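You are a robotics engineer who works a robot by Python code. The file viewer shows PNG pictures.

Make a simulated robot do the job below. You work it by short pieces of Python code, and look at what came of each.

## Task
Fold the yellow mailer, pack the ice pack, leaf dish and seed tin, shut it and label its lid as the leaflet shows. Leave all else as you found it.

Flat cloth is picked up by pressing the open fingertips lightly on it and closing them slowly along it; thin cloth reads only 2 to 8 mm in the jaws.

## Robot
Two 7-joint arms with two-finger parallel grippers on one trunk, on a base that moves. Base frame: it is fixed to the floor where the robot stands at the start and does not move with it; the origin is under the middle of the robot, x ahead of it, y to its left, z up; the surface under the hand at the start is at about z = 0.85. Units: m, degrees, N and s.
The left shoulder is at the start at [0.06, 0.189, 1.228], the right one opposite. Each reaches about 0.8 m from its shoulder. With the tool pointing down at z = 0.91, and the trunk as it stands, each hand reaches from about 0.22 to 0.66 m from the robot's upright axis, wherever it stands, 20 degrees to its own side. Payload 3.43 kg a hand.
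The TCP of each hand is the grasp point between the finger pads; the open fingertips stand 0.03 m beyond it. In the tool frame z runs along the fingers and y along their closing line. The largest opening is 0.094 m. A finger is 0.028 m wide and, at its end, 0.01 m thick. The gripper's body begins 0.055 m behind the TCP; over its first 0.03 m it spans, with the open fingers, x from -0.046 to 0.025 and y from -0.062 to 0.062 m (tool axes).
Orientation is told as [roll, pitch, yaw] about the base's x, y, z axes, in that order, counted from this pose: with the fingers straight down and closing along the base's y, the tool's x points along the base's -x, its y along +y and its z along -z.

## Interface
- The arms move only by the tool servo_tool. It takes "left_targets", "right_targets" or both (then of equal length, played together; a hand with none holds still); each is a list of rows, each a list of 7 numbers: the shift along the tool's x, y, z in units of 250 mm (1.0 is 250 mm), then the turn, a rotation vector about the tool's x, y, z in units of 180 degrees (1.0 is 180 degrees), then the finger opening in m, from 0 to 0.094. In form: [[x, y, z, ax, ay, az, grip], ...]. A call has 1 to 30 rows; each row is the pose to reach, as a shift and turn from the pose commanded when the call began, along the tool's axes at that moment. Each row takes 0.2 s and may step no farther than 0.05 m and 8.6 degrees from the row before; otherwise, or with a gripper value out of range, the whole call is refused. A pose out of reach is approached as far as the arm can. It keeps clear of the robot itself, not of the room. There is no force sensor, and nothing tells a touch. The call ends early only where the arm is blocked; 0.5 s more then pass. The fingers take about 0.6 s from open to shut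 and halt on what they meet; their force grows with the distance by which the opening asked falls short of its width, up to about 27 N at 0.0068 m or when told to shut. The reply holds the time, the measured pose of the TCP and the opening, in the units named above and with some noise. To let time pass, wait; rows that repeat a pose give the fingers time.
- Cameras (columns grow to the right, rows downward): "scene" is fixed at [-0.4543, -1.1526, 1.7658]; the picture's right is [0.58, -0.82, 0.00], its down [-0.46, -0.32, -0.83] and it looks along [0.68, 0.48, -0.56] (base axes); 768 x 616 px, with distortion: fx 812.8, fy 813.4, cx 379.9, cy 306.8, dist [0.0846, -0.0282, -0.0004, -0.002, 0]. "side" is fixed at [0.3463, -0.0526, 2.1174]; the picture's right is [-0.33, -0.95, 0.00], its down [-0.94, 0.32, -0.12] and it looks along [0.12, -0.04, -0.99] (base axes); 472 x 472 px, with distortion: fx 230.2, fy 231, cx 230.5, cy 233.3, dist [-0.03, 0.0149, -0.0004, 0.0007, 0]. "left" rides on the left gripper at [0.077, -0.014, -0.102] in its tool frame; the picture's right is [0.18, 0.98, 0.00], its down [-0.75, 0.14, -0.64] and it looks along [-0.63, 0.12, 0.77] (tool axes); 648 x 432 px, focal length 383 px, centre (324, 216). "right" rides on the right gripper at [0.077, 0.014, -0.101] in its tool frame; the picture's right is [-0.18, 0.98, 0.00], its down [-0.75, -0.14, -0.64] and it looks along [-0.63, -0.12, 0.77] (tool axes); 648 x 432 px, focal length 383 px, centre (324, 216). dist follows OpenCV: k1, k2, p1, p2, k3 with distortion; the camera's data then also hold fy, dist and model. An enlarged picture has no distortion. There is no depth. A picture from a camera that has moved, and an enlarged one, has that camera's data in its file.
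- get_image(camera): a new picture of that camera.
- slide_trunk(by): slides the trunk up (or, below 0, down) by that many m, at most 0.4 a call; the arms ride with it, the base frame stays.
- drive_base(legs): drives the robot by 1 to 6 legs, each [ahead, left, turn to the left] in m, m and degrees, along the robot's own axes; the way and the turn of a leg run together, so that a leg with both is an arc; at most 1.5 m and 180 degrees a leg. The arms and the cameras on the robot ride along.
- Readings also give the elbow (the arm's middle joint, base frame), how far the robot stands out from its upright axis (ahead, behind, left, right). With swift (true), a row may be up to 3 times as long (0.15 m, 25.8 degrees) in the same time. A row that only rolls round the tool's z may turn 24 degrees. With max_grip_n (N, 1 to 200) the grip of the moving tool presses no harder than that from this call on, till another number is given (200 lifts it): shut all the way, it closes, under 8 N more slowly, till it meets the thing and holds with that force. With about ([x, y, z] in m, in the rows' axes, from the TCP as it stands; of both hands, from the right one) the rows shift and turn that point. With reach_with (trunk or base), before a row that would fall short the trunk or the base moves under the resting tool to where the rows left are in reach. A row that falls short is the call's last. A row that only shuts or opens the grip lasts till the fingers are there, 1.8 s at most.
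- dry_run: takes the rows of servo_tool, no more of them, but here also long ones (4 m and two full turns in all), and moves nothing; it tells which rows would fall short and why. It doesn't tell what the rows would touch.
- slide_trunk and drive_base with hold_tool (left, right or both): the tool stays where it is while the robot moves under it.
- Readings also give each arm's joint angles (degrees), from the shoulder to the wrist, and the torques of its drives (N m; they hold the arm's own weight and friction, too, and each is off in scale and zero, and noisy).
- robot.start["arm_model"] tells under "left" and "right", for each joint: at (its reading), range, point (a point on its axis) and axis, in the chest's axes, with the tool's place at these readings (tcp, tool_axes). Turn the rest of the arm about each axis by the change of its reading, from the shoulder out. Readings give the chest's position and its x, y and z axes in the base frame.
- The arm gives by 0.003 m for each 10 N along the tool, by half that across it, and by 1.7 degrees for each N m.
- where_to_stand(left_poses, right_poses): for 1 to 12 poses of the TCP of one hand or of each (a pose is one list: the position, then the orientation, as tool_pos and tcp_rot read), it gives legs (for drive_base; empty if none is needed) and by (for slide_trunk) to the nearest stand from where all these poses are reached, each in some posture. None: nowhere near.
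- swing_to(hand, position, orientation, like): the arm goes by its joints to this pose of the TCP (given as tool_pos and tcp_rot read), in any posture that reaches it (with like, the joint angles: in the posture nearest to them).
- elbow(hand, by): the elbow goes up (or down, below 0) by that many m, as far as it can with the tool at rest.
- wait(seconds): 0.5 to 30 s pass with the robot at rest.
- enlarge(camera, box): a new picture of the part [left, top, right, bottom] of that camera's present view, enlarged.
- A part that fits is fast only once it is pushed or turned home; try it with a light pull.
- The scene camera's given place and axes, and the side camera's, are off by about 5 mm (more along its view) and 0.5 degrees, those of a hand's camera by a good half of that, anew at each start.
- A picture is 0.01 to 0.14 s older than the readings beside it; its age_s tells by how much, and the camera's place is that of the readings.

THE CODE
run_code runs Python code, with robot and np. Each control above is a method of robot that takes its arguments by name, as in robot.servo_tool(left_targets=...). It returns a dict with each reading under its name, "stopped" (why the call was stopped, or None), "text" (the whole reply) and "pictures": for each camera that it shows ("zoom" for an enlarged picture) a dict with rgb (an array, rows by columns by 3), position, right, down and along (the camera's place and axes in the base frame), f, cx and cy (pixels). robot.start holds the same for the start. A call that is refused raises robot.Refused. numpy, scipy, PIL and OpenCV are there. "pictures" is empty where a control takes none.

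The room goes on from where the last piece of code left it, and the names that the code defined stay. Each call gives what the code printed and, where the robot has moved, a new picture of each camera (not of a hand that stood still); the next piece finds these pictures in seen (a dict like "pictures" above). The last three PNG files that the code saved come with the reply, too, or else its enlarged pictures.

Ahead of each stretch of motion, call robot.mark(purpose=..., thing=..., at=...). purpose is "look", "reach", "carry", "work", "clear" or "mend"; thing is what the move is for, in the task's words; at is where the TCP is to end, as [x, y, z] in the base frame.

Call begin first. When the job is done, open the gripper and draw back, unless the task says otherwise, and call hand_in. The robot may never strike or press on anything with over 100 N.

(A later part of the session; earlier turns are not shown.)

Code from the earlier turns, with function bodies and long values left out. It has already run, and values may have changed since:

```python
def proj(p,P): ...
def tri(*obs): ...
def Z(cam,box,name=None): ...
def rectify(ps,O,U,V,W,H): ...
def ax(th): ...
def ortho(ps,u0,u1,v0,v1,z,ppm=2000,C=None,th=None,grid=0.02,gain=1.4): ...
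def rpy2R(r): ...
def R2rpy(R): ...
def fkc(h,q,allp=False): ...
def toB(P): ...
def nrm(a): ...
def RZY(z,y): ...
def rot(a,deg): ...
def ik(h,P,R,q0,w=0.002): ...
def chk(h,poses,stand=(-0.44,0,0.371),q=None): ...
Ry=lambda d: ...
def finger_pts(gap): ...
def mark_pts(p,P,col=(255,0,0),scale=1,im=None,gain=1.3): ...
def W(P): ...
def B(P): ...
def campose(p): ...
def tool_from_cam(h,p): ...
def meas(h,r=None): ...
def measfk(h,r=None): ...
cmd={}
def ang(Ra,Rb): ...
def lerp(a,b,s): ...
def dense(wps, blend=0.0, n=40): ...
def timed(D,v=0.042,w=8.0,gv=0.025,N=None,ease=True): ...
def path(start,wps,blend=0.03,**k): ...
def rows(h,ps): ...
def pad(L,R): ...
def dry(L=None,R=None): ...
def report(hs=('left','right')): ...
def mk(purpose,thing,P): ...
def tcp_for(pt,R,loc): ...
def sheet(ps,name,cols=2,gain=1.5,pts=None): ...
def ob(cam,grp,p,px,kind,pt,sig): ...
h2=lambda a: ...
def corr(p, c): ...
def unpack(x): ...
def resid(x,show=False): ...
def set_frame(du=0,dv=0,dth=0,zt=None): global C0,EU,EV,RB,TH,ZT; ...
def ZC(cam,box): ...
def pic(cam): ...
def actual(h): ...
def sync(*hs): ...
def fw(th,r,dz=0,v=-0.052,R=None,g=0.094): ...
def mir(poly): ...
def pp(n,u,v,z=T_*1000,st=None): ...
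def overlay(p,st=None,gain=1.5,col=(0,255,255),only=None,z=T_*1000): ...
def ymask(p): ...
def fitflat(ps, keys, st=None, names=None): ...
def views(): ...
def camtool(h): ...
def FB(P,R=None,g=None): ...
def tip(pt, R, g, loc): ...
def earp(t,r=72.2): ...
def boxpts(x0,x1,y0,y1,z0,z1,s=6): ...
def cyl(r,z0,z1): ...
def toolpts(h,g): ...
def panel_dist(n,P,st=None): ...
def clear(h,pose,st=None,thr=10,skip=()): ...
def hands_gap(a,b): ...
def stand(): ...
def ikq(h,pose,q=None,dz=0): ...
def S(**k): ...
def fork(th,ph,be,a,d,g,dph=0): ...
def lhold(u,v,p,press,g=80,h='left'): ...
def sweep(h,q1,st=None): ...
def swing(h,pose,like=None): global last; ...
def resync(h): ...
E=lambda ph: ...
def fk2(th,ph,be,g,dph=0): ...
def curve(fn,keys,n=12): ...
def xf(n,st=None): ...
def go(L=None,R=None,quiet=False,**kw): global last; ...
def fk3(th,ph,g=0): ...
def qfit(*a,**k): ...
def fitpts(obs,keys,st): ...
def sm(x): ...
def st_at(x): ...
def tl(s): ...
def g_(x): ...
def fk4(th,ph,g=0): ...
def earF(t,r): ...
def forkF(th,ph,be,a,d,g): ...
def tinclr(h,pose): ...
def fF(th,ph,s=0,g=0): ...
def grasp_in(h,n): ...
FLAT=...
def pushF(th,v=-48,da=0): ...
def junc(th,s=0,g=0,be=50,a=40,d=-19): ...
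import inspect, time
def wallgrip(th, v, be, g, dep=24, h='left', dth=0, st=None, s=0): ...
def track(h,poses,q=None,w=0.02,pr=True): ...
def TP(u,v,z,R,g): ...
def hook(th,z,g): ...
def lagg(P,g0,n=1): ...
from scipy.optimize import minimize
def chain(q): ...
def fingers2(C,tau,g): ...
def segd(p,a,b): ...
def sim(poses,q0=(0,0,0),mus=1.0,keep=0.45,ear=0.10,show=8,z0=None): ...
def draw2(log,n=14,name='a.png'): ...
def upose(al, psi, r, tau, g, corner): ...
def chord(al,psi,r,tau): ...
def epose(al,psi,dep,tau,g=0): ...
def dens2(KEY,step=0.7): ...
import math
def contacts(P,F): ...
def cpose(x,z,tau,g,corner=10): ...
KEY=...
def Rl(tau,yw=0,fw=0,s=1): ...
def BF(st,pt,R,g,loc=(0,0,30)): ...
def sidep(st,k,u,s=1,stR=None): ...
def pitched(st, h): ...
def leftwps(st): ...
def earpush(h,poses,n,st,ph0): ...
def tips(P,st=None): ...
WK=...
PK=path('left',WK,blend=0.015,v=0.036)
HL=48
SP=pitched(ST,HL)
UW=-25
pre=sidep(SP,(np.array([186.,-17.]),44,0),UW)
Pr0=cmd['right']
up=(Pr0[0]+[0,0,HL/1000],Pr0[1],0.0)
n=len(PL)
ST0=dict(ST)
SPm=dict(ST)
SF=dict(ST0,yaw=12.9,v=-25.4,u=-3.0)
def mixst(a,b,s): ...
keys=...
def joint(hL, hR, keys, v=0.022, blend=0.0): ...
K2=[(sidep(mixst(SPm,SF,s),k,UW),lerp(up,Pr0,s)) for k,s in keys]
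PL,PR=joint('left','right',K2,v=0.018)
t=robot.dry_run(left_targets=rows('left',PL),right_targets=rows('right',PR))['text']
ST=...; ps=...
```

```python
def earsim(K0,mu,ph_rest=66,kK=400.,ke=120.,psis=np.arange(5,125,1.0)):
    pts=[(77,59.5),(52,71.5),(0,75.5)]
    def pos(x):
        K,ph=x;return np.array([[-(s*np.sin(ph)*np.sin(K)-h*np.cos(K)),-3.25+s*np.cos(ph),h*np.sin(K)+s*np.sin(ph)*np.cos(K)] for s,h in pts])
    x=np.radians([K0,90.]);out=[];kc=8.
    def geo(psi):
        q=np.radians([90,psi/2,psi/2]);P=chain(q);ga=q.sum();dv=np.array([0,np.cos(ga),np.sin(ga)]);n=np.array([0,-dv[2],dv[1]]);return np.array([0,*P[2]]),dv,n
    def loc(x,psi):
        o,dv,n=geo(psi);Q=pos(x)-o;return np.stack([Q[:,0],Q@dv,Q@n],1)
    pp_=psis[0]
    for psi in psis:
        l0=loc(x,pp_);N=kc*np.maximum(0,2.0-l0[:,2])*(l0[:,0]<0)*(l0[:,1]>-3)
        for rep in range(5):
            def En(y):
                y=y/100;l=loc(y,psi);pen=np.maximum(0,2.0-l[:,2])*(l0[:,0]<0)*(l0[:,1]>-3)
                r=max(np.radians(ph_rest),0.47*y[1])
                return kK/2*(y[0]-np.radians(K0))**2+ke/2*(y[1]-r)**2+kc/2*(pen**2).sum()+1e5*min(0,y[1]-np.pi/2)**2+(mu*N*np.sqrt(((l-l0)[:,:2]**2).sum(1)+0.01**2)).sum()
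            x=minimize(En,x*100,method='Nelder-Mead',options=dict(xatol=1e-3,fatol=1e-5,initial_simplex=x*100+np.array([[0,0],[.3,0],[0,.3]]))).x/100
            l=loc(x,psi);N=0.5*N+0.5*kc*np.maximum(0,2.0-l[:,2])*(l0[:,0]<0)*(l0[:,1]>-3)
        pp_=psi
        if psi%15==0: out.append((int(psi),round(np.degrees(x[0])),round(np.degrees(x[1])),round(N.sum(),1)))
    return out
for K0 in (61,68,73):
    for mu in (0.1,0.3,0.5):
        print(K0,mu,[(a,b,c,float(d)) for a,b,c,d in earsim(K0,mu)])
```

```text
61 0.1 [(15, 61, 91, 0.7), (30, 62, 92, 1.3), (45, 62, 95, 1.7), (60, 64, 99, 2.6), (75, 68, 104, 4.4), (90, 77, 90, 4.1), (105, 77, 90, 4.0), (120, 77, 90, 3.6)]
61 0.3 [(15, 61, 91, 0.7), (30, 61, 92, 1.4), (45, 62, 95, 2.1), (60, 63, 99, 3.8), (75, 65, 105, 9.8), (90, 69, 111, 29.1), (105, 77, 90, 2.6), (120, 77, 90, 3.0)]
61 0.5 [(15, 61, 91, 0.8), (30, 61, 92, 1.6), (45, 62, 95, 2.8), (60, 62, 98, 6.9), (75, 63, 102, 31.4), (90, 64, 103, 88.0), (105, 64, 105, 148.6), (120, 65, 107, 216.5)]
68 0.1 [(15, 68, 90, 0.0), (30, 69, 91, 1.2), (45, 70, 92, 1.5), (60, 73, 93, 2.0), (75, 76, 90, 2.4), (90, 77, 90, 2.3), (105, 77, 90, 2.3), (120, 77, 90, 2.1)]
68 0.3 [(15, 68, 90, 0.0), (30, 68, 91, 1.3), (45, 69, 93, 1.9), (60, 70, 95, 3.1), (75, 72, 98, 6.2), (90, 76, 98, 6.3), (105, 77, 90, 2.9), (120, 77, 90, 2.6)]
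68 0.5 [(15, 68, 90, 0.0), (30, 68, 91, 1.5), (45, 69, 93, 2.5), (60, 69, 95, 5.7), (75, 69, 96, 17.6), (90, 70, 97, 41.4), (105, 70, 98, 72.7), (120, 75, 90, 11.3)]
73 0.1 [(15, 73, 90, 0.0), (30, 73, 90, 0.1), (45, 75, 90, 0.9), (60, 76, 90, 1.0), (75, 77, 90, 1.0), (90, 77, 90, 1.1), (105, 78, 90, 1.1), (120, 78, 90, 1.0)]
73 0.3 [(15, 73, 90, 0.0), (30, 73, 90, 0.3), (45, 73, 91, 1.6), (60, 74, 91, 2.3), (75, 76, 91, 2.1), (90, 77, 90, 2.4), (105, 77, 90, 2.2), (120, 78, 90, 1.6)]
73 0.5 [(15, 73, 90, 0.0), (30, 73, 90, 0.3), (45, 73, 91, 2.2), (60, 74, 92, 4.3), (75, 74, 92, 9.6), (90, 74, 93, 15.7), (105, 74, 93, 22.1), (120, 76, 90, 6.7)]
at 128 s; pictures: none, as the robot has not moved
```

```python
EP=[(77,59.5),(52,71.5),(77,3.7),(26,73.5)]
def earpos(K,ph): return [(-(s*math.sin(ph)*math.sin(K)-h*math.cos(K)),-3.25+s*math.cos(ph),h*math.sin(K)+s*math.sin(ph)*math.cos(K)) for s,h in EP]
def econt(P,E):
    out=[];Pl=P.tolist()
    for j,(u,x,z) in enumerate(E):
        if u>-1.5: continue
        for i in range(3):
            a,b=Pl[i];dx,dz=Pl[i+1][0]-a,Pl[i+1][1]-b;L=math.hypot(dx,dz);dx/=L;dz/=L
            s=((x-a)*dx+(z-b)*dz)/L;d=-((x-a)*dz-(z-b)*dx)
            if -0.02<s<1.02 and -5<d<2.4: out.append((2.4-d,j,i,s,(dx,dz)))
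    return out
def sim5(poses,q0,rest0,K0,mu,mus=1.0,keep=0.47,n=12,kf=4.):
    q=np.radians(np.array(list(q0)+[K0,84.]));rest=np.radians(np.array(list(rest0)+[K0,66.]));KK=np.array([270,270,270,400,120.]);kc=8.;Fp=fingers2(*poses[0]);log=[]
    for it,ps in enumerate(poses):
        F=fingers2(*ps);P0=chain(q[:3]);E0=earpos(*q[3:]);qs=q.copy()
        lag=[(c,kf*c[0]) for c in contacts(P0,Fp)];lage=[(c,kc*c[0]) for c in econt(P0,E0)]
        for rep in range(3):
            def En(x):
                x=qs+x/100;P=chain(x[:3]);E=earpos(x[3],x[4])
                e=(KK/2*np.where(keep*x>rest,(1-keep)*x**2+rest**2*(1-1/keep),(x-rest)**2)).sum()+1e5*max(0,x[0]-np.radians(91))**2
                e+=sum(kf/2*c[0]**2 for c in contacts(P,F))+sum(kc/2*c[0]**2 for c in econt(P,E))
                for (pen,(i,s),fk,nn,m),N in lag:
                    dp=(P[i]*(1-s)+P[i+1]*s)-(P0[i]*(1-s)+P0[i+1]*s)
                    if fk: k,a,b,w=fk;dp=dp-((F[k][a]-Fp[k][a])*(1-w)+(F[k][b]-Fp[k][b])*w)
                    e+=(m*mus if fk else mu)*N*math.sqrt((dp[0]*nn[1]-dp[1]*nn[0])**2+0.02**2)
                for (pen,j,i,s,(dx,dz)),N in lage:
                    dp=(P[i]*(1-s)+P[i+1]*s)-(P0[i]*(1-s)+P0[i+1]*s)
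                    e+=mu*N*math.sqrt((E[j][0]-E0[j][0])**2+((E[j][1]-E0[j][1]-dp[0])*dx+(E[j][2]-E0[j][2]-dp[1])*dz)**2+0.02**2)
                return e
            x=minimize(En,(q-qs)*100,method='L-BFGS-B',bounds=[(-12,12)]*5,options=dict(maxiter=30,eps=1e-6)).x;q=qs+x/100
            P=chain(q[:3]);lag=[(c,kf*c[0]) for c in contacts(P,F)];lage=[(c,kc*c[0]) for c in econt(P,earpos(*q[3:]))]
        rest=np.maximum(rest,keep*q);Fp=F
        log.append((np.round(ps[0]).tolist(),np.round(np.degrees(q)).astype(int).tolist(),round(sum(N for c,N in lag if c[2]),1),round(sum(N for c,N in lage),1)))
    for i in np.linspace(0,len(log)-1,n).astype(int): print('   ',log[i])
    print('    max finger',max(l[2] for l in log),'max ear',max(l[3] for l in log))
KR_=[cpose(24,76,43,14)]+KEY[9:]
t0=time.time()
for mu in (0.3,0.5):
    print(mu);sim5(dens2(KR_,0.9),(80,9,5),(36,6,5),61,mu,n=14)
print(time.time()-t0)
```

```text
0.3
    ([36.0, 64.0], [73, 6, 5, 61, 80], 0.9, 0.4)
    ([30.0, 69.0], [79, 9, 5, 60, 84], 2.4, 0.5)
    ([23.0, 73.0], [85, 11, 7, 60, 87], 2.4, 0.6)
    ([15.0, 77.0], [89, 13, 9, 60, 91], 2.7, 0.7)
    ([6.0, 81.0], [91, 20, 15, 61, 96], 3.1, 1.8)
    ([-3.0, 84.0], [91, 28, 20, 61, 99], 3.8, 2.5)
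    ([-9.0, 80.0], [91, 37, 25, 62, 104], 5.7, 4.4)
    ([-12.0, 74.0], [91, 47, 28, 65, 111], 10.0, 10.2)
    ([-15.0, 65.0], [92, 62, 26, 70, 120], 26.9, 30.8)
    ([-17.0, 56.0], [91, 55, 33, 72, 121], 17.7, 12.2)
    ([-16.0, 48.0], [87, 47, 41, 65, 115], 18.0, 21.7)
    ([-13.0, 41.0], [86, 27, 20, 62, 91], 6.4, 0.8)
    ([-10.0, 36.0], [88, 26, 19, 62, 93], 6.9, 1.2)
    ([-5.0, 35.0], [90, 26, 19, 62, 96], 5.8, 1.5)
    max finger 28.9 max ear 36.5
0.5
    ([36.0, 64.0], [73, 6, 5, 62, 80], 0.9, 0.4)
    ([30.0, 69.0], [79, 9, 5, 61, 84], 2.4, 0.5)
    ([23.0, 73.0], [85, 11, 7, 60, 87], 2.4, 0.6)
    ([15.0, 77.0], [89, 13, 9, 60, 91], 2.7, 0.8)
    ([6.0, 81.0], [91, 20, 15, 61, 96], 3.2, 2.1)
    ([-3.0, 84.0], [91, 28, 20, 61, 99], 4.2, 3.4)
    ([-9.0, 80.0], [91, 36, 24, 62, 103], 7.0, 7.4)
    ([-12.0, 74.0], [92, 45, 26, 63, 107], 16.4, 23.8)
    ([-15.0, 65.0], [91, 40, 28, 64, 107], 5.3, 3.6)
    ([-17.0, 56.0], [90, 39, 34, 63, 105], 5.7, 9.5)
    ([-16.0, 48.0], [86, 21, 34, 61, 92], 6.4, 0.6)
    ([-13.0, 41.0], [86, 21, 21, 62, 90], 6.3, 0.8)
    ([-10.0, 36.0], [88, 21, 21, 62, 92], 6.2, 0.8)
    ([-5.0, 35.0], [90, 20, 21, 62, 95], 5.7, 1.3)
    max finger 32.8 max ear 50.6
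22.893983840942383
at 128 s; pictures: none, as the robot has not moved
```

```python
ST.update(oL=74,sL=4,iL=3,eKL=80,eFL=87)
ST=fitflat(ps,['oL','iL'],names=['iL'])
PL=path('left',[sidep(ST,cpose(14,74,43,8),UW),sidep(ST,cpose(0.5,73,43,0),UW)],v=0.012)
print(tips([cmd['left']]+PL))
mk('work','yellow mailer left side wall',PL[-1][0])
go(L=PL);report(['right'])
ps=[ZC('scene',[150,150,350,330]),ZC('side',[130,130,265,265]),pic('left')]
ST=fitflat(ps[:2],['u','v','yaw','K'],names=['oR','iR','sR','K','lid','tuck','dL','dR'])
ST.update(oL=88,eKL=90,eFL=90)
ST=fitflat(ps,['oL','iL'],names=['iL'])
overlay(ps[0]).save('a.png');overlay(ps[1]).save('b.png');overlay(ps[2]).save('c.png')
```

```text
fit {'oL': 74.0, 'iL': -2.6} inliers 88 of 225
[(-26, 164, 66, 14), (-25, 158, 66, 12), (-25, 147, 66, 7), (-25, 137, 67, 2), (-25, 132, 67, 0)]
t 129.2 chest [-435.     0.1  390.3]
left cmd [-60.3 114.9  89.4] err [ 0.2 -0.3 -0.5] rot [ 0.5  0.3 -0.1] gap 0.0 q [11.9, 23.6, 65.0, 83.8, 82.1, 42.9, -78.6] tq [-1.25, -12.82, -8.01, -2.15, 0.11, 1.94, -0.17]
right cmd [-73.3 -90.   82.5] err [-0.3 -1.9  1.6] rot [-0.1 -0.4 -0.5] gap 0.0036 q [-11.1, 44.5, 14.6, 117.7, -106.9, -10.3, 15.9] tq [-0.04, -9.38, -5.13, -0.1, -0.23, -0.35, -0.11]
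fit {'u': -2.4, 'v': -28.7, 'yaw': 12.5, 'K': 60.3} inliers 351 of 598
fit {'oL': 88.7, 'iL': 2.4} inliers 74 of 225
at 129 s; pictures: scene, left, side, a.png, b.png, c.png
```

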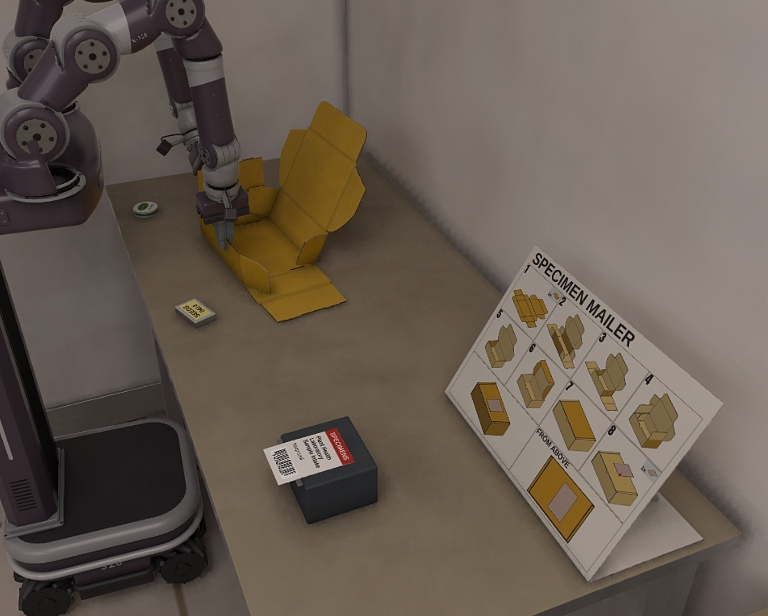

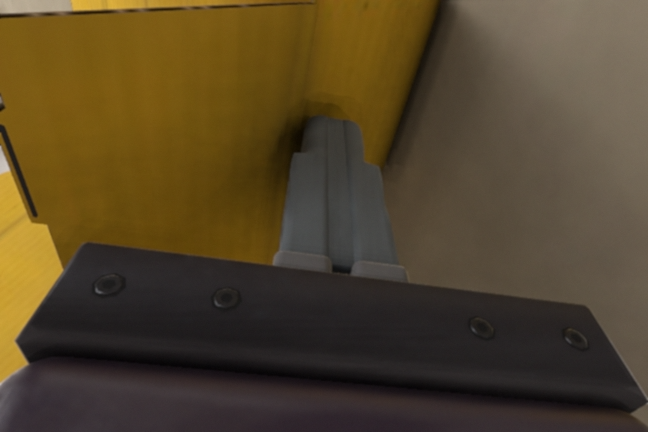

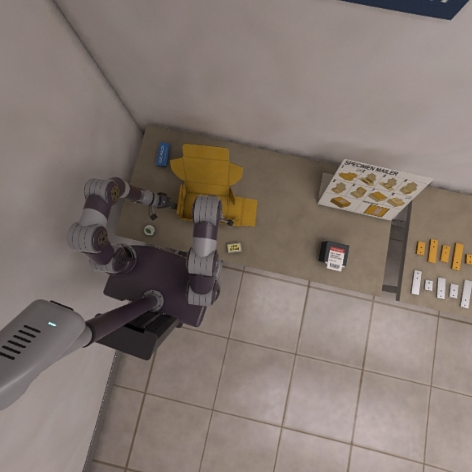

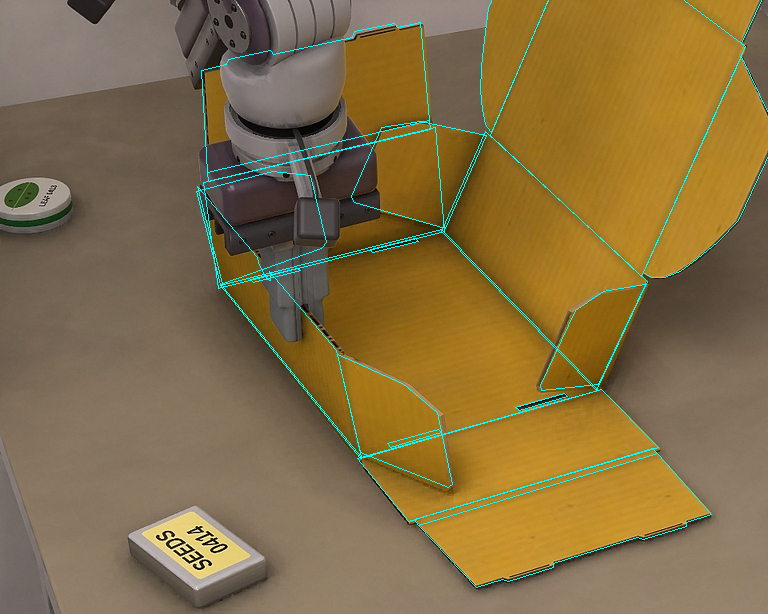

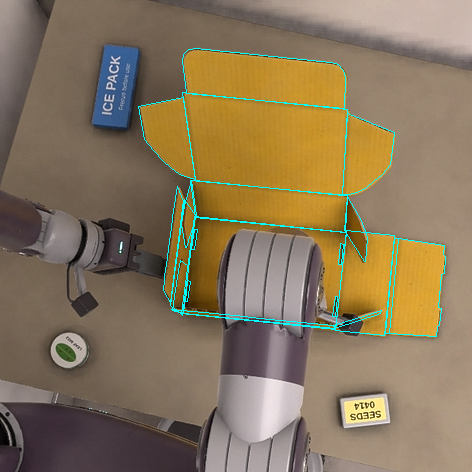

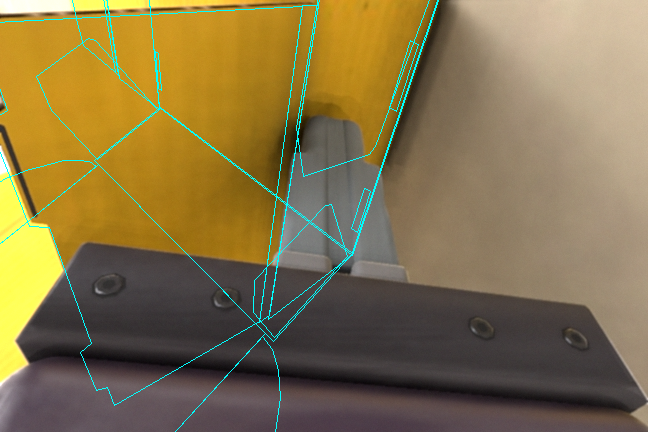

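```python
VL=46
hov=BF(ST,(-87,VL,96),Rl(10,-90),30)
PL=path('left',[BF(ST,(-28,170,80),Rl(42),0),BF(ST,(-34,216,122),Rl(38,-4),0),BF(ST,(-42,240,158),Rl(32,-16),0),BF(ST,(-66,140,150),Rl(18,-55),16),BF(ST,(-85,VL+8,120),Rl(11,-86),30),hov],blend=0.015,v=0.042,w=8.3)
sr=S(oL=42,sL=3,iL=2,eKL=68,eFL=80)
for p in PL: print(tips([p])[0],clear('left',p,sr,thr=12),round(hands_gap(p,cmd['right'])))
t=robot.dry_run(left_targets=rows('left',PL))['text'];print(t)
if t=='every row is in reach':
    mk('reach','yellow mailer front wall',BF(ST,(-86,VL,54),Rl(10,-90),0)[0])
    go(L=PL);report(['right']);ST=sr
    ps=[ZC('scene',[150,150,350,330]),ZC('side',[130,130,265,265]),pic('left')]
    ST=fitflat(ps[:2],['u','v','yaw','K','oL','iL'],names=FLAT)
    overlay(ps[0]).save('a.png');overlay(ps[1]).save('b.png');overlay(ps[2]).save('c.png')
```

```text
(-27, 155, 75, 0) ['body/iL 0'] 177
(-30, 188, 97, 0) ['f+/iL 9'] 200
(-35, 217, 124, 0) ['f+/iL 10'] 221
(-40, 232, 147, 0) [] 233
(-44, 230, 157, 1) [] 229
(-49, 212, 156, 4) [] 208
(-54, 193, 154, 8) [] 187
(-58, 174, 153, 11) [] 166
(-63, 155, 151, 14) [] 146
(-67, 135, 148, 17) [] 126
(-72, 114, 141, 20) [] 106
(-77, 93, 133, 24) [] 87
(-81, 71, 126, 27) [] 70
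(-86, 51, 111, 30) [] 47
(-87, 46, 96, 30) [] 36
every row is in reach
t 133.1 chest [-436.3   -1.2  392.6]
left cmd [-98.4   2.4 125.5] err [ 0.9 -0.   0.2] rot [ 0.1 -0.1 -0.1] gap 0.0299 q [-29.5, 14.2, 52.8, 96.0, 35.6, 12.6, -82.8] tq [0.21, -11.64, -8.44, -3.25, -0.03, 0.12, -0.21]
right cmd [-73.3 -90.   82.5] err [-0.5 -2.   1.4] rot [-0.2 -0.4 -0.4] gap 0.0036 q [-11.3, 44.5, 15.5, 117.0, -106.1, -10.1, 15.2] tq [0.37, -9.03, -5.09, -0.77, -0.27, 0.01, -0.05]
fit {'u': -2.1, 'v': -28.6, 'yaw': 12.5, 'K': 60.4, 'oL': 42.0, 'iL': -4.5} inliers 432 of 828
at 133 s; pictures: scene, left, side, a.png, b.png, c.png
```

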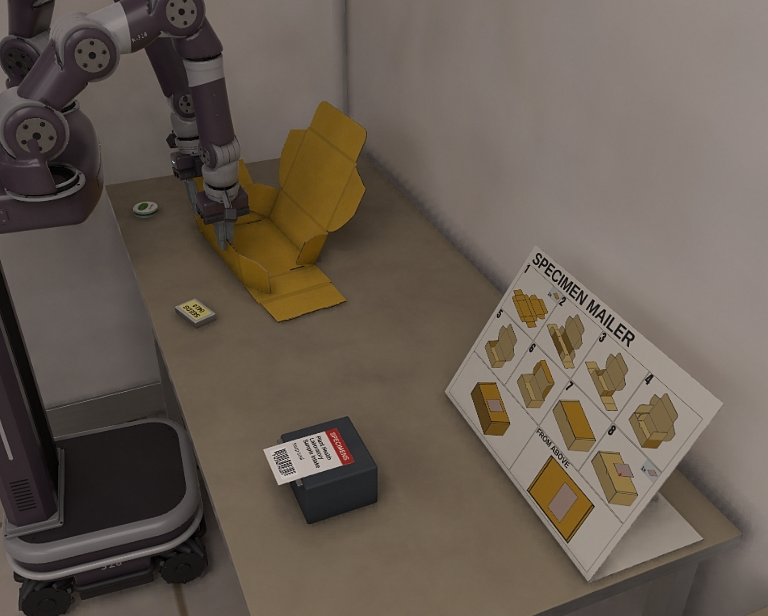

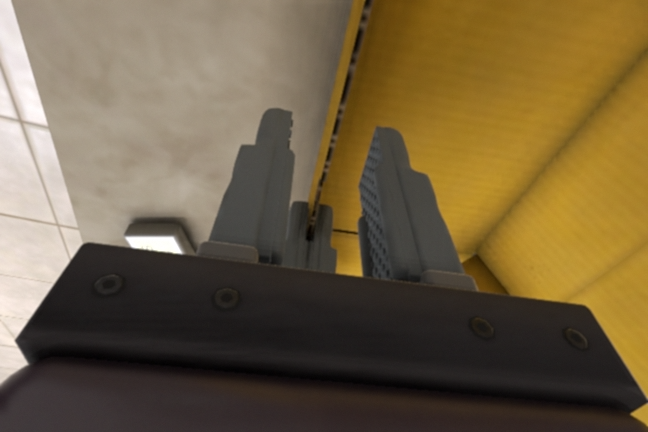

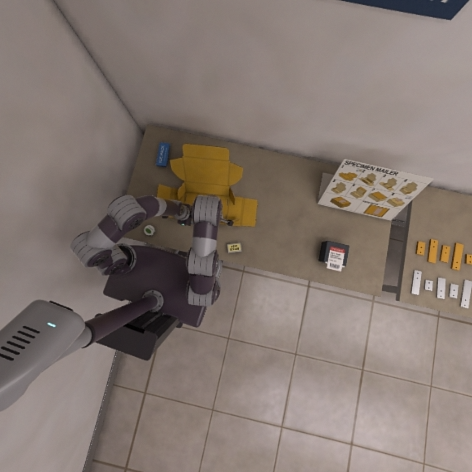

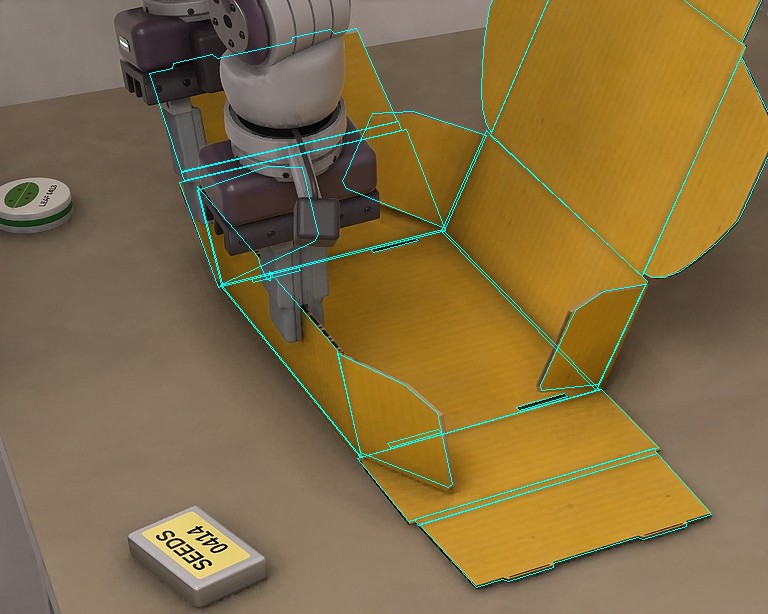

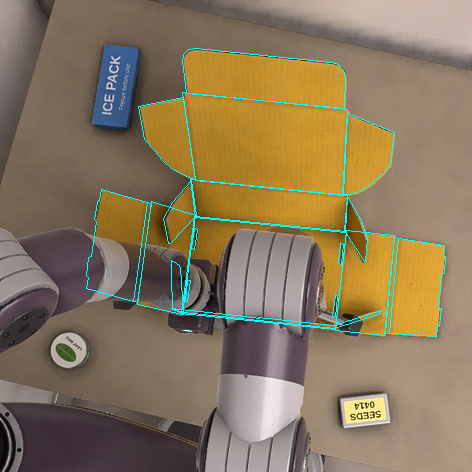

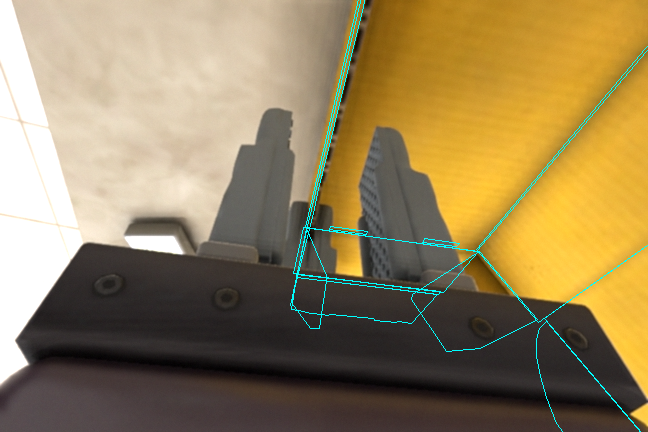

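```python
ST.update(F=85.5,sL=0,iL=-1)
Rr_=lambda tau,yw=90,fw=0: Rl(tau,yw,fw,-1)
gl=BF(ST,(-85.5,VL,55.5),Rl(10,-90),22)
PL=path('left',[gl],v=0.022);PL=PL+[(gl[0],gl[1],0.0)]
mk('reach','yellow mailer front wall',gl[0])
go(L=PL);report(['right'])
WF=[BF(ST,*a) for a in [((-86,-48,90),Rr_(11),20),((-96,-150,96),Rr_(16),0),((-100,-184,80),Rr_(18),0),((-92,-186,50),Rr_(20),0),((-52,-174,49),Rr_(20),0),((-26,-138,49),Rr_(20),0),((-28,-98,49),Rr_(20),0),((-48,-70,49),Rr_(20),0),((-62.5,-63,49),Rr_(20),0)]]
PF=[(cmd['right'][0],cmd['right'][1],0.020)]+path((cmd['right'][0],cmd['right'][1],0.020),WF,blend=0.012,v=0.032)
e=earpush('right',[cmd['right']]+PF,'eFR',ST,24)
for i,p in enumerate(PF): print(tips([p])[0],e[i],clear('right',p,thr=10,skip=('eFR',)),round(hands_gap(cmd['left'],p)))
print(robot.dry_run(right_targets=rows('right',PF))['text'])
```

```text
t 134.8 chest [-435.9   -1.   392.7]
left cmd [-96.7   2.9  85. ] err [ 1.7  0.8 -0.7] rot [ 0.3 -0.5  0. ] gap 0.0028 q [-29.1, 16.9, 62.5, 85.9, 41.9, 10.4, -89.7] tq [-0.42, -9.47, -6.43, -2.23, 0.05, 0.63, -0.26]
right cmd [-73.3 -90.   82.5] err [-0.2 -1.9  1.5] rot [-0.2 -0.3 -0.3] gap 0.0035 q [-11.3, 44.4, 15.7, 116.9, -106.0, -10.2, 15.0] tq [0.13, -7.75, -3.68, 1.54, -0.34, -0.18, -0.02]
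(-83, -39, 53, 20) 24 ['f+/F 5'] 29
(-84, -44, 71, 20) 24 ['f+/F 7', 'f-/F 10'] 37
(-87, -63, 91, 17) 24 [] 62
(-90, -93, 93, 11) 24 [] 95
(-93, -124, 94, 5) 24 [] 128
(-97, -154, 93, 0) 24 [] 161
(-99, -181, 79, 0) 24 [] 188
(-88, -185, 52, 0) 24 [] 193
(-58, -176, 49, 0) 45 [] 185
(-37, -153, 49, 0) 76 [] 162
(-27, -124, 49, 0) 107 [] 133
(-32, -93, 49, 0) 138 [] 103
(-51, -69, 49, 0) 164 [] 78
(-62, -63, 49, 0) 174 ['f+/F 7'] 72
every row is in reach
at 135 s; pictures: scene, left, side
```

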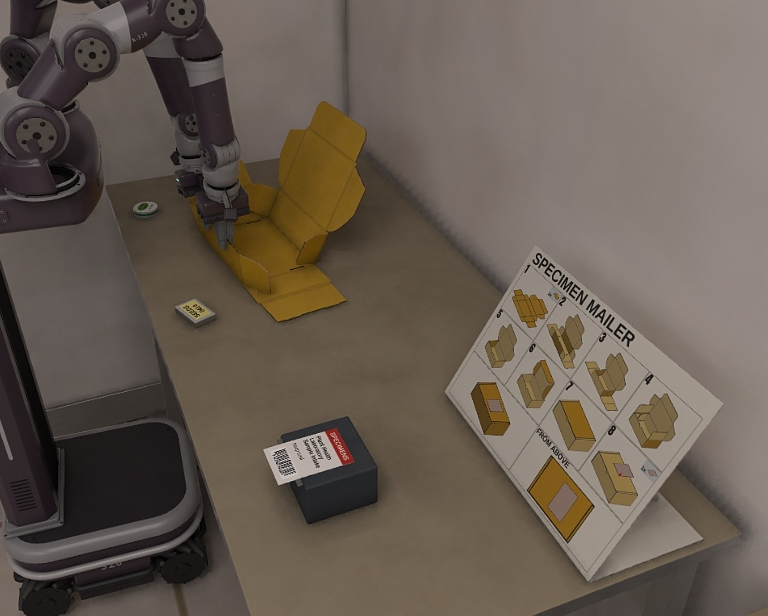

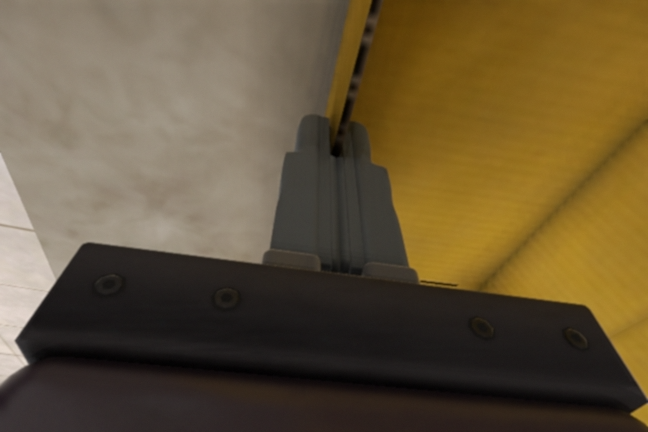

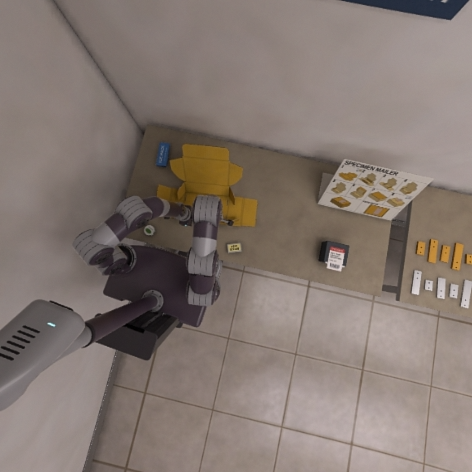

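```python
WF[-1]=BF(ST,(-60,-64,49),Rr_(20),0)
PF=[(cmd['right'][0],cmd['right'][1],0.020)]+path((cmd['right'][0],cmd['right'][1],0.020),WF,blend=0.012,v=0.032)
mk('work','yellow mailer front-right ear',PF[-1][0])
go(R=PF);report(['left'])
ST['eFR']=170
ps=[ZC('scene',[150,150,350,330]),ZC('side',[130,130,265,265]),pic('right')]
ST=fitflat(ps[:2],['u','v','yaw','K','oL'],names=FLAT)
overlay(ps[0]).save('a.png');overlay(ps[2]).save('c.png')
```

```text
t 138.9 chest [-435.3   -1.   392.8]
right cmd [ -44.7 -114.1   77.2] err [ 1.5 -0.8 -1. ] rot [-0.   0.2 -0.2] gap 0.0 q [-1.0, 53.4, 7.2, 113.3, -116.5, -21.9, 16.4] tq [0.38, -13.47, -7.0, -0.85, -0.21, -0.4, 0.03]
left cmd [-96.7   2.9  85. ] err [ 0.4  2.  -1.1] rot [ 0.4 -0.3  0. ] gap 0.0027 q [-29.1, 16.9, 62.4, 86.1, 41.8, 10.7, -89.6] tq [-0.58, -9.93, -7.07, -1.66, -0.18, 0.2, -0.18]
fit {'u': -5.0, 'v': -28.9, 'yaw': 12.6, 'K': 61.2, 'oL': 40.7} inliers 402 of 828
at 139 s; pictures: scene, right, side, a.png, c.png
```

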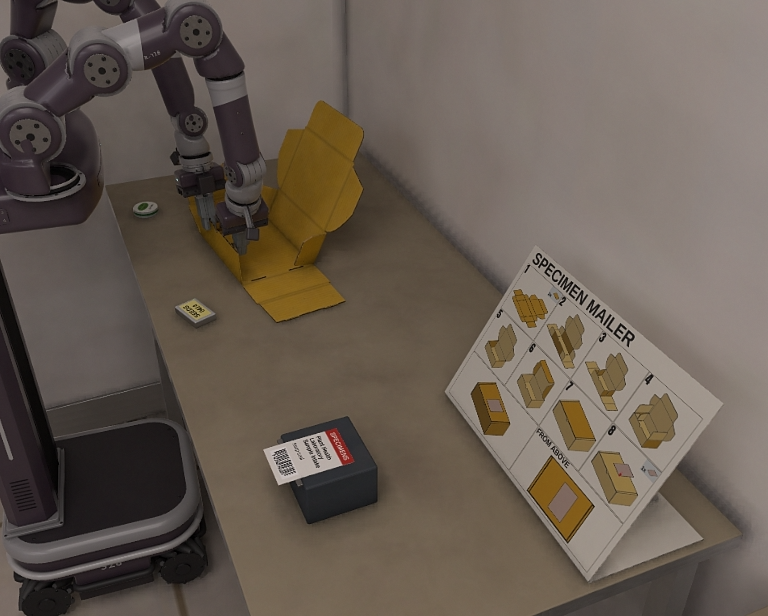

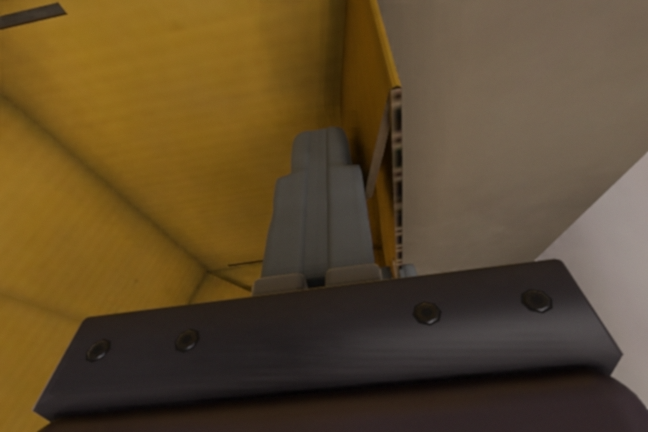

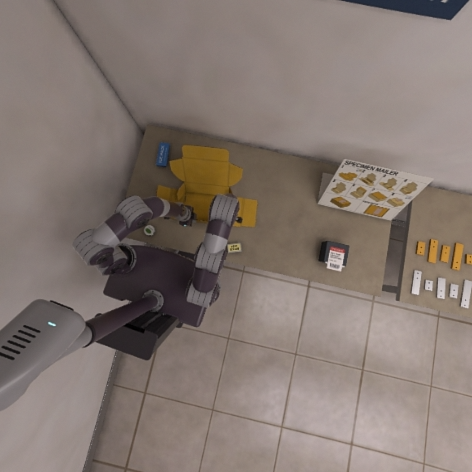

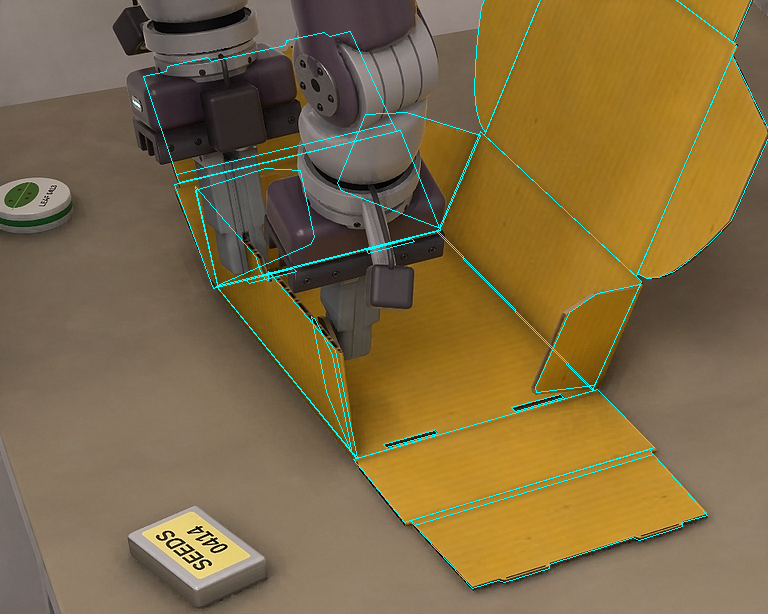

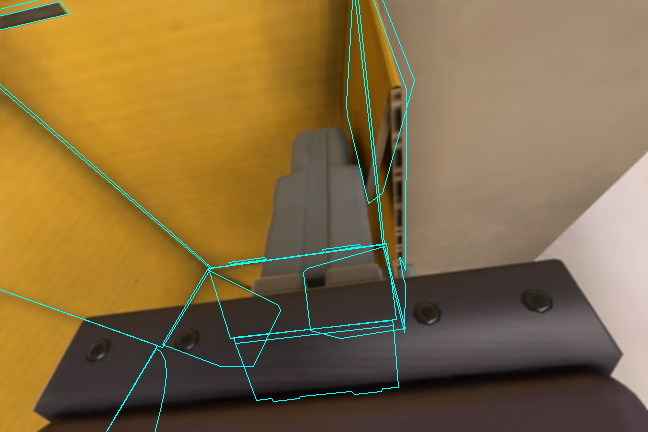

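```python
ST.update(F=87.5,u=-4.3)
WK=[BF(ST,*a,0) for a in [((-22,-84,58),Rr_(20)),((-2,-122,84),Rr_(20)),((4,-172,84),Rr_(20)),((30,-196,46),Rr_(20)),((52,-182,32),Rr_(20)),((36,-158,33),Rr_(20)),((24,-134,34),Rr_(20)),((30,-95,31),Rr_(20)),((50,-70,25),Rr_(20)),((67,-63,22),Rr_(20))]]
PK=path('right',WK,blend=0.012,v=0.032)
e=earpush('right',[cmd['right']]+PK,'eKR',ST,60)
for i,p in enumerate(PK): print(tips([p])[0],e[i],clear('right',p,S(eFR=82),thr=10,skip=('eKR',)))
t=robot.dry_run(right_targets=rows('right',PK))['text'];print(t)
if t=='every row is in reach':
    mk('work','yellow mailer back-right ear',PK[-1][0])
    go(R=PK);report(['left'])
    ST.update(eFR=82,eKR=168)
    ps=[ZC('scene',[150,150,350,330]),ZC('side',[130,130,265,265]),pic('right')]
    ST=fitflat(ps[:2],['u','v','yaw','K','oL'],names=FLAT)
    overlay(ps[0]).save('a.png');overlay(ps[2]).save('c.png')
```

```text
(-43, -73, 53, 0) 60 []
(-20, -89, 62, 0) 60 []
(-8, -112, 77, 0) 60 ['f+/eFR 6', 'f-/eFR 10']
(0, -139, 84, 0) 60 []
(4, -168, 83, 0) 60 []
(18, -185, 63, 0) 60 []
(36, -192, 42, 0) 60 []
(45, -171, 32, 0) 61 []
(30, -145, 34, 0) 85 []
(27, -116, 33, 0) 112 []
(36, -88, 29, 0) 138 []
(56, -68, 24, 0) 162 []
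(67, -63, 22, 0) 171 ['f-/K 9']
every row is in reach
t 142.0 chest [-435.    -0.9  392.8]
right cmd [ 77.  -85.8  50.2] err [-2.3 -2.9 -2.9] rot [-0.2  0.3 -0.1] gap 0.0 q [-3.8, 72.4, -3.8, 84.2, -144.8, -35.7, 51.3] tq [0.51, -17.36, -9.14, -2.95, 0.07, -0.08, 0.02]
left cmd [-96.7   2.9  85. ] err [ 0.6  1.9 -1.1] rot [ 0.4 -0.2 -0. ] gap 0.0025 q [-29.1, 16.8, 62.4, 86.1, 41.8, 10.7, -89.6] tq [-0.7, -9.48, -7.33, -1.61, -0.2, 0.34, -0.11]
fit {'u': -5.4, 'v': -29.1, 'yaw': 12.6, 'K': 60.1, 'oL': 40.0} inliers 399 of 828
at 142 s; pictures: scene, right, side, a.png, c.png
```

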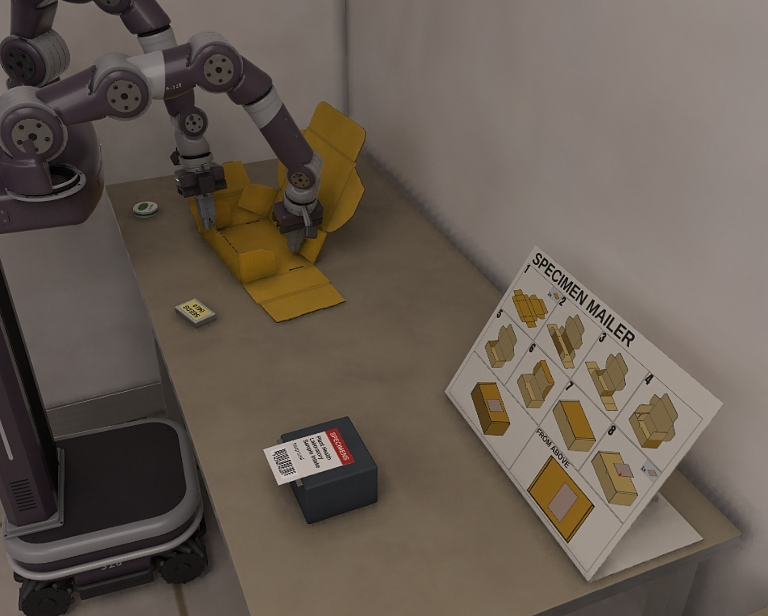

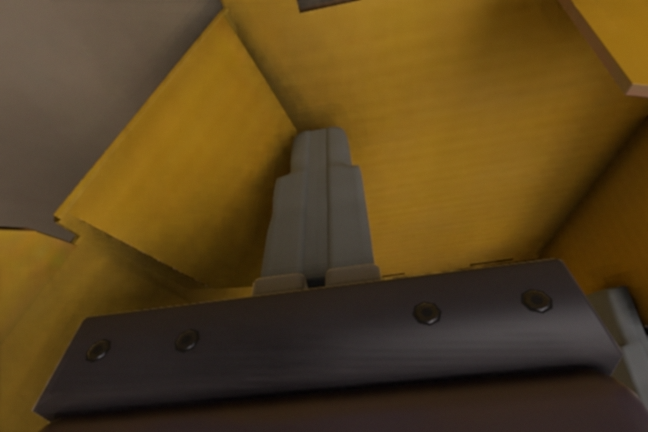

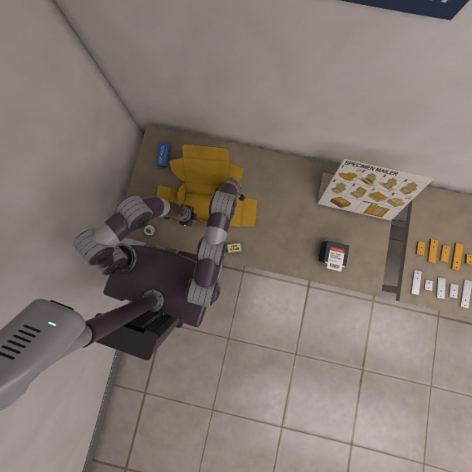

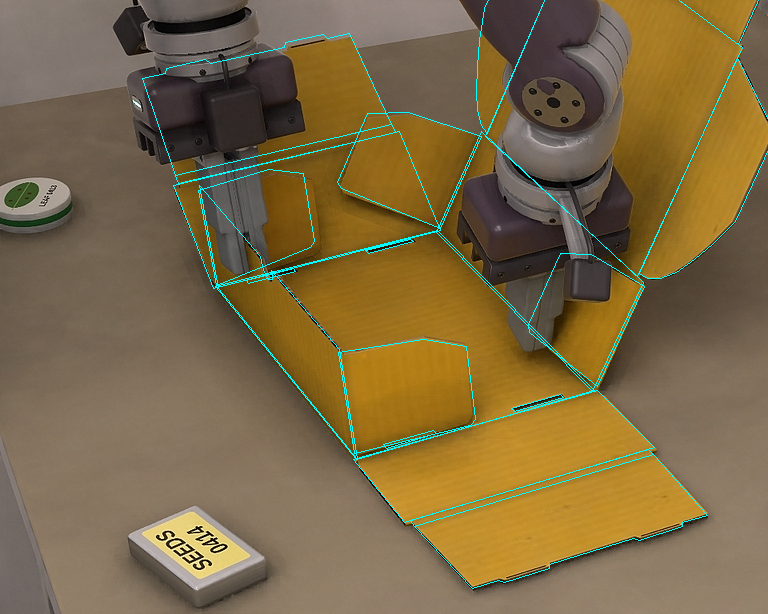

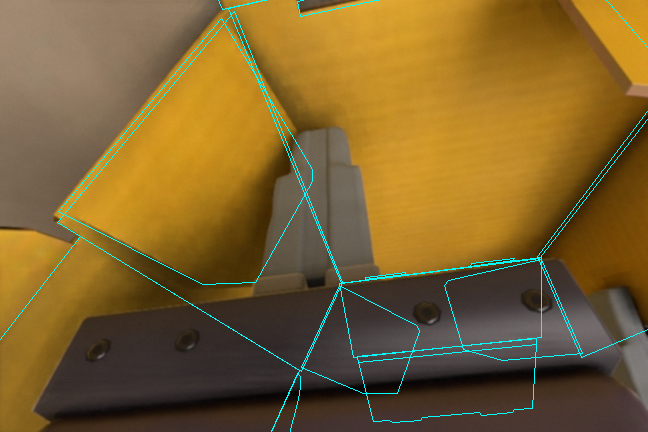

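```python
ST.update(eKR=80,eFR=83)
hv=BF(ST,(36,-129,99),Rr_(10),84)
PK=path('right',[BF(ST,(34,-76,48),Rr_(18),0),BF(ST,(16,-98,100),Rr_(14),0),BF(ST,(24,-116,106),Rr_(12),30),hv],blend=0.012,v=0.032,gv=0.03)
PK=lagg(PK,0.0)
for p in PK: print(tips([p])[0],clear('right',p,thr=10),round(hands_gap(cmd['left'],p)))
t=robot.dry_run(right_targets=rows('right',PK))['text'];print(t)
if t=='every row is in reach':
    mk('reach','yellow mailer right ears',hv[0])
    go(R=PK);report(['left'])
    ps=[ZC('scene',[150,150,350,330]),ZC('side',[130,130,265,265]),pic('right')]
    ST=fitflat(ps[:2],['u','v','yaw','K','oL'],names=FLAT)
    overlay(ps[0]).save('a.png');overlay(ps[2]).save('c.png')
    print(grasp_in('right','floor')[0],tips([cmd['right']]),np.round((actual('right')-cmd['right'][0])*1000,1))
```

```text
(54, -68, 33, 0) [] 86
(33, -78, 53, 0) [] 84
(23, -90, 81, 0) [] 94
(20, -106, 103, 0) [] 109
(27, -119, 104, 14) [] 119
(33, -126, 101, 43) ['f-/eKR 9'] 124
(36, -129, 99, 72) ['f-/eKR 10'] 126
(36, -129, 99, 84) [] 126
every row is in reach
t 143.7 chest [-435.1   -1.   392.8]
right cmd [  59.1 -152.2  128.5] err [-1.4 -3.5 -2.4] rot [ 0.1  0.1 -0.2] gap 0.0837 q [0.2, 56.2, -3.5, 98.3, -161.5, -32.7, 61.6] tq [0.21, -16.17, -8.74, -2.7, -0.15, 0.06, 0.04]
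left cmd [-96.7   2.9  85. ] err [ 0.5  1.9 -1.1] rot [ 0.4 -0.3  0. ] gap 0.0029 q [-29.1, 16.8, 62.4, 86.1, 41.8, 10.6, -89.6] tq [-0.59, -9.74, -6.69, -2.39, 0.02, 0.45, -0.29]
fit {'u': -4.3, 'v': -28.8, 'yaw': 12.4, 'K': 60.4, 'oL': 38.0} inliers 392 of 828
[  32.9435 -130.8761   97.2572] [(35, -129, 99, 84)] [-2.1 -2.9 -1.4]
at 144 s; pictures: scene, right, side, a.png, c.png
```

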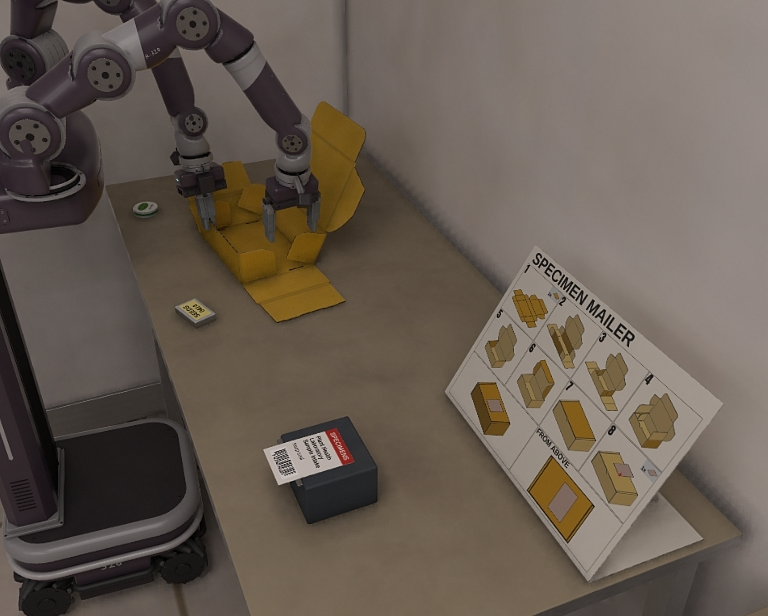

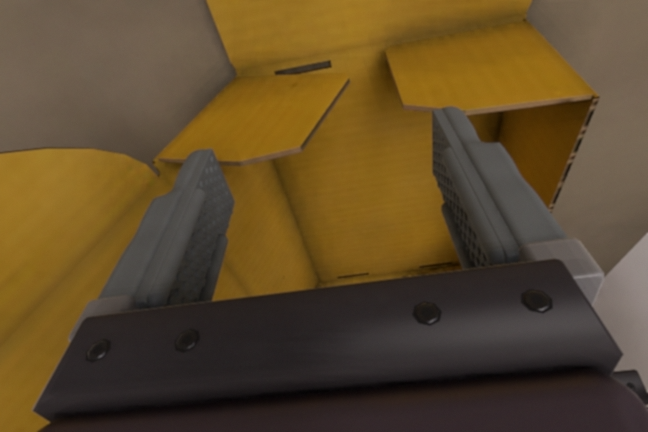

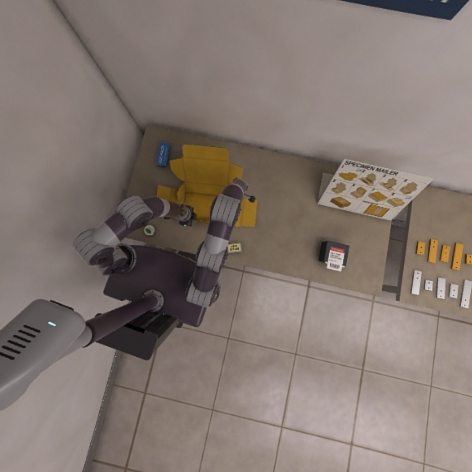

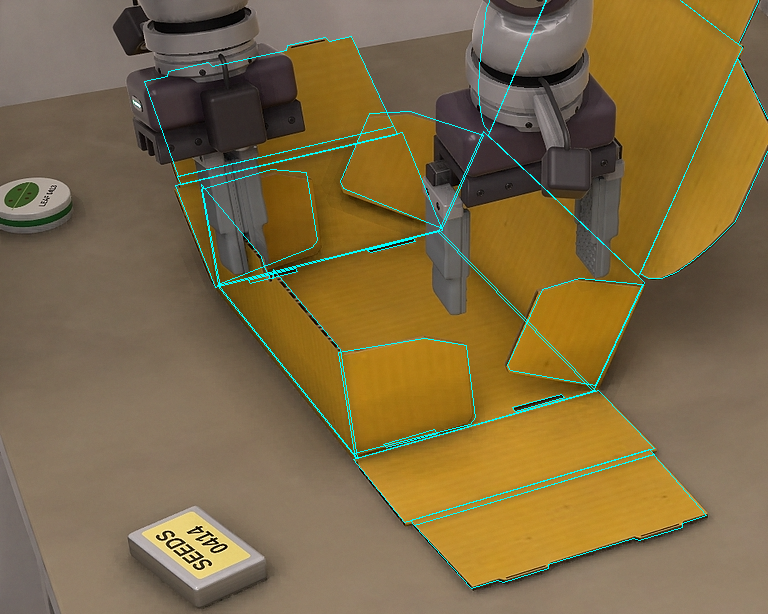

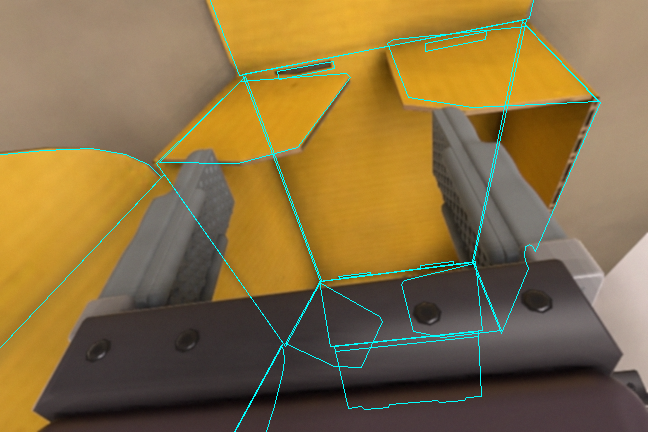

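```python
sync('right')
def bl(P,st=None):
    Rf,t=xf('floor',st);return Rf.T@(P-t)*1000
def pressK(K,dz):
    e=bl(pp('eKR',80.3+72.1,-166,1.25,S(K=K)));return BF(ST,(e[0]-42,-129,e[2]-dz),Rr_(10),84)
W_=[pressK(60.4,-2),pressK(66,0.3),pressK(72,0.7),pressK(78,1.0),pressK(83,1.8),pressK(86,2.9)]
PK=path('right',W_,blend=0.004,v=0.011)
print(tips(W_),tips(PK))
t=robot.dry_run(right_targets=rows('right',PK))['text'];print(t)
if t=='every row is in reach':
    mk('work','yellow mailer back wall',PK[-1][0])
    go(R=PK);report(['left'])
    ST.update(K=86,eKL=80,oL=34)
    ps=[ZC('scene',[150,150,350,330]),ZC('side',[130,130,265,265]),pic('right')]
    ST=fitflat(ps[:2],['u','v','yaw','K','lid','oL'],names=FLAT)
    overlay(ps[0]).save('a.png');overlay(ps[2]).save('c.png');overlay(ZC('scene',[205,165,295,245])).save('b.png')
    print(grasp_in('right','floor')[0],tips([cmd['right']]),np.round((actual('right')-cmd['right'][0])*1000,1))
```

```text
sync right [-2.1 -2.9 -1.4]
[(36, -129, 87, 84), (28, -129, 84, 84), (19, -129, 83, 84), (11, -129, 80, 84), (4, -129, 76, 84), (0, -129, 73, 84)] [(35, -130, 92, 84), (31, -129, 85, 84), (21, -129, 83, 84), (12, -129, 80, 84), (3, -129, 76, 84), (0, -129, 73, 84)]
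every row is in reach
t 145.2 chest [-436.3   -1.1  392.4]
right cmd [  24.6 -159.8  102.8] err [0.5 0.7 4.2] rot [ 0.2 -0.4 -0.2] gap 0.0835 q [0.8, 54.2, 0.4, 104.5, -155.5, -24.7, 54.7] tq [0.06, -12.15, -6.72, -1.98, -0.1, 0.29, 0.11]
left cmd [-96.7   2.9  85. ] err [ 0.3  1.8 -1.1] rot [ 0.4 -0.2 -0.1] gap 0.0029 q [-29.0, 17.0, 62.4, 85.9, 41.8, 10.6, -89.6] tq [-0.56, -9.99, -6.48, -2.26, 0.03, 0.6, -0.31]
fit {'u': -4.2, 'v': -29.2, 'yaw': 12.4, 'K': 84.4, 'lid': -1.1, 'oL': 26.0} inliers 410 of 828
[  -0.4391 -127.9349   77.1878] [(0, -129, 73, 84)] [-0.3  0.7  4.3]
at 145 s; pictures: scene, right, side, a.png, c.png, b.png
```

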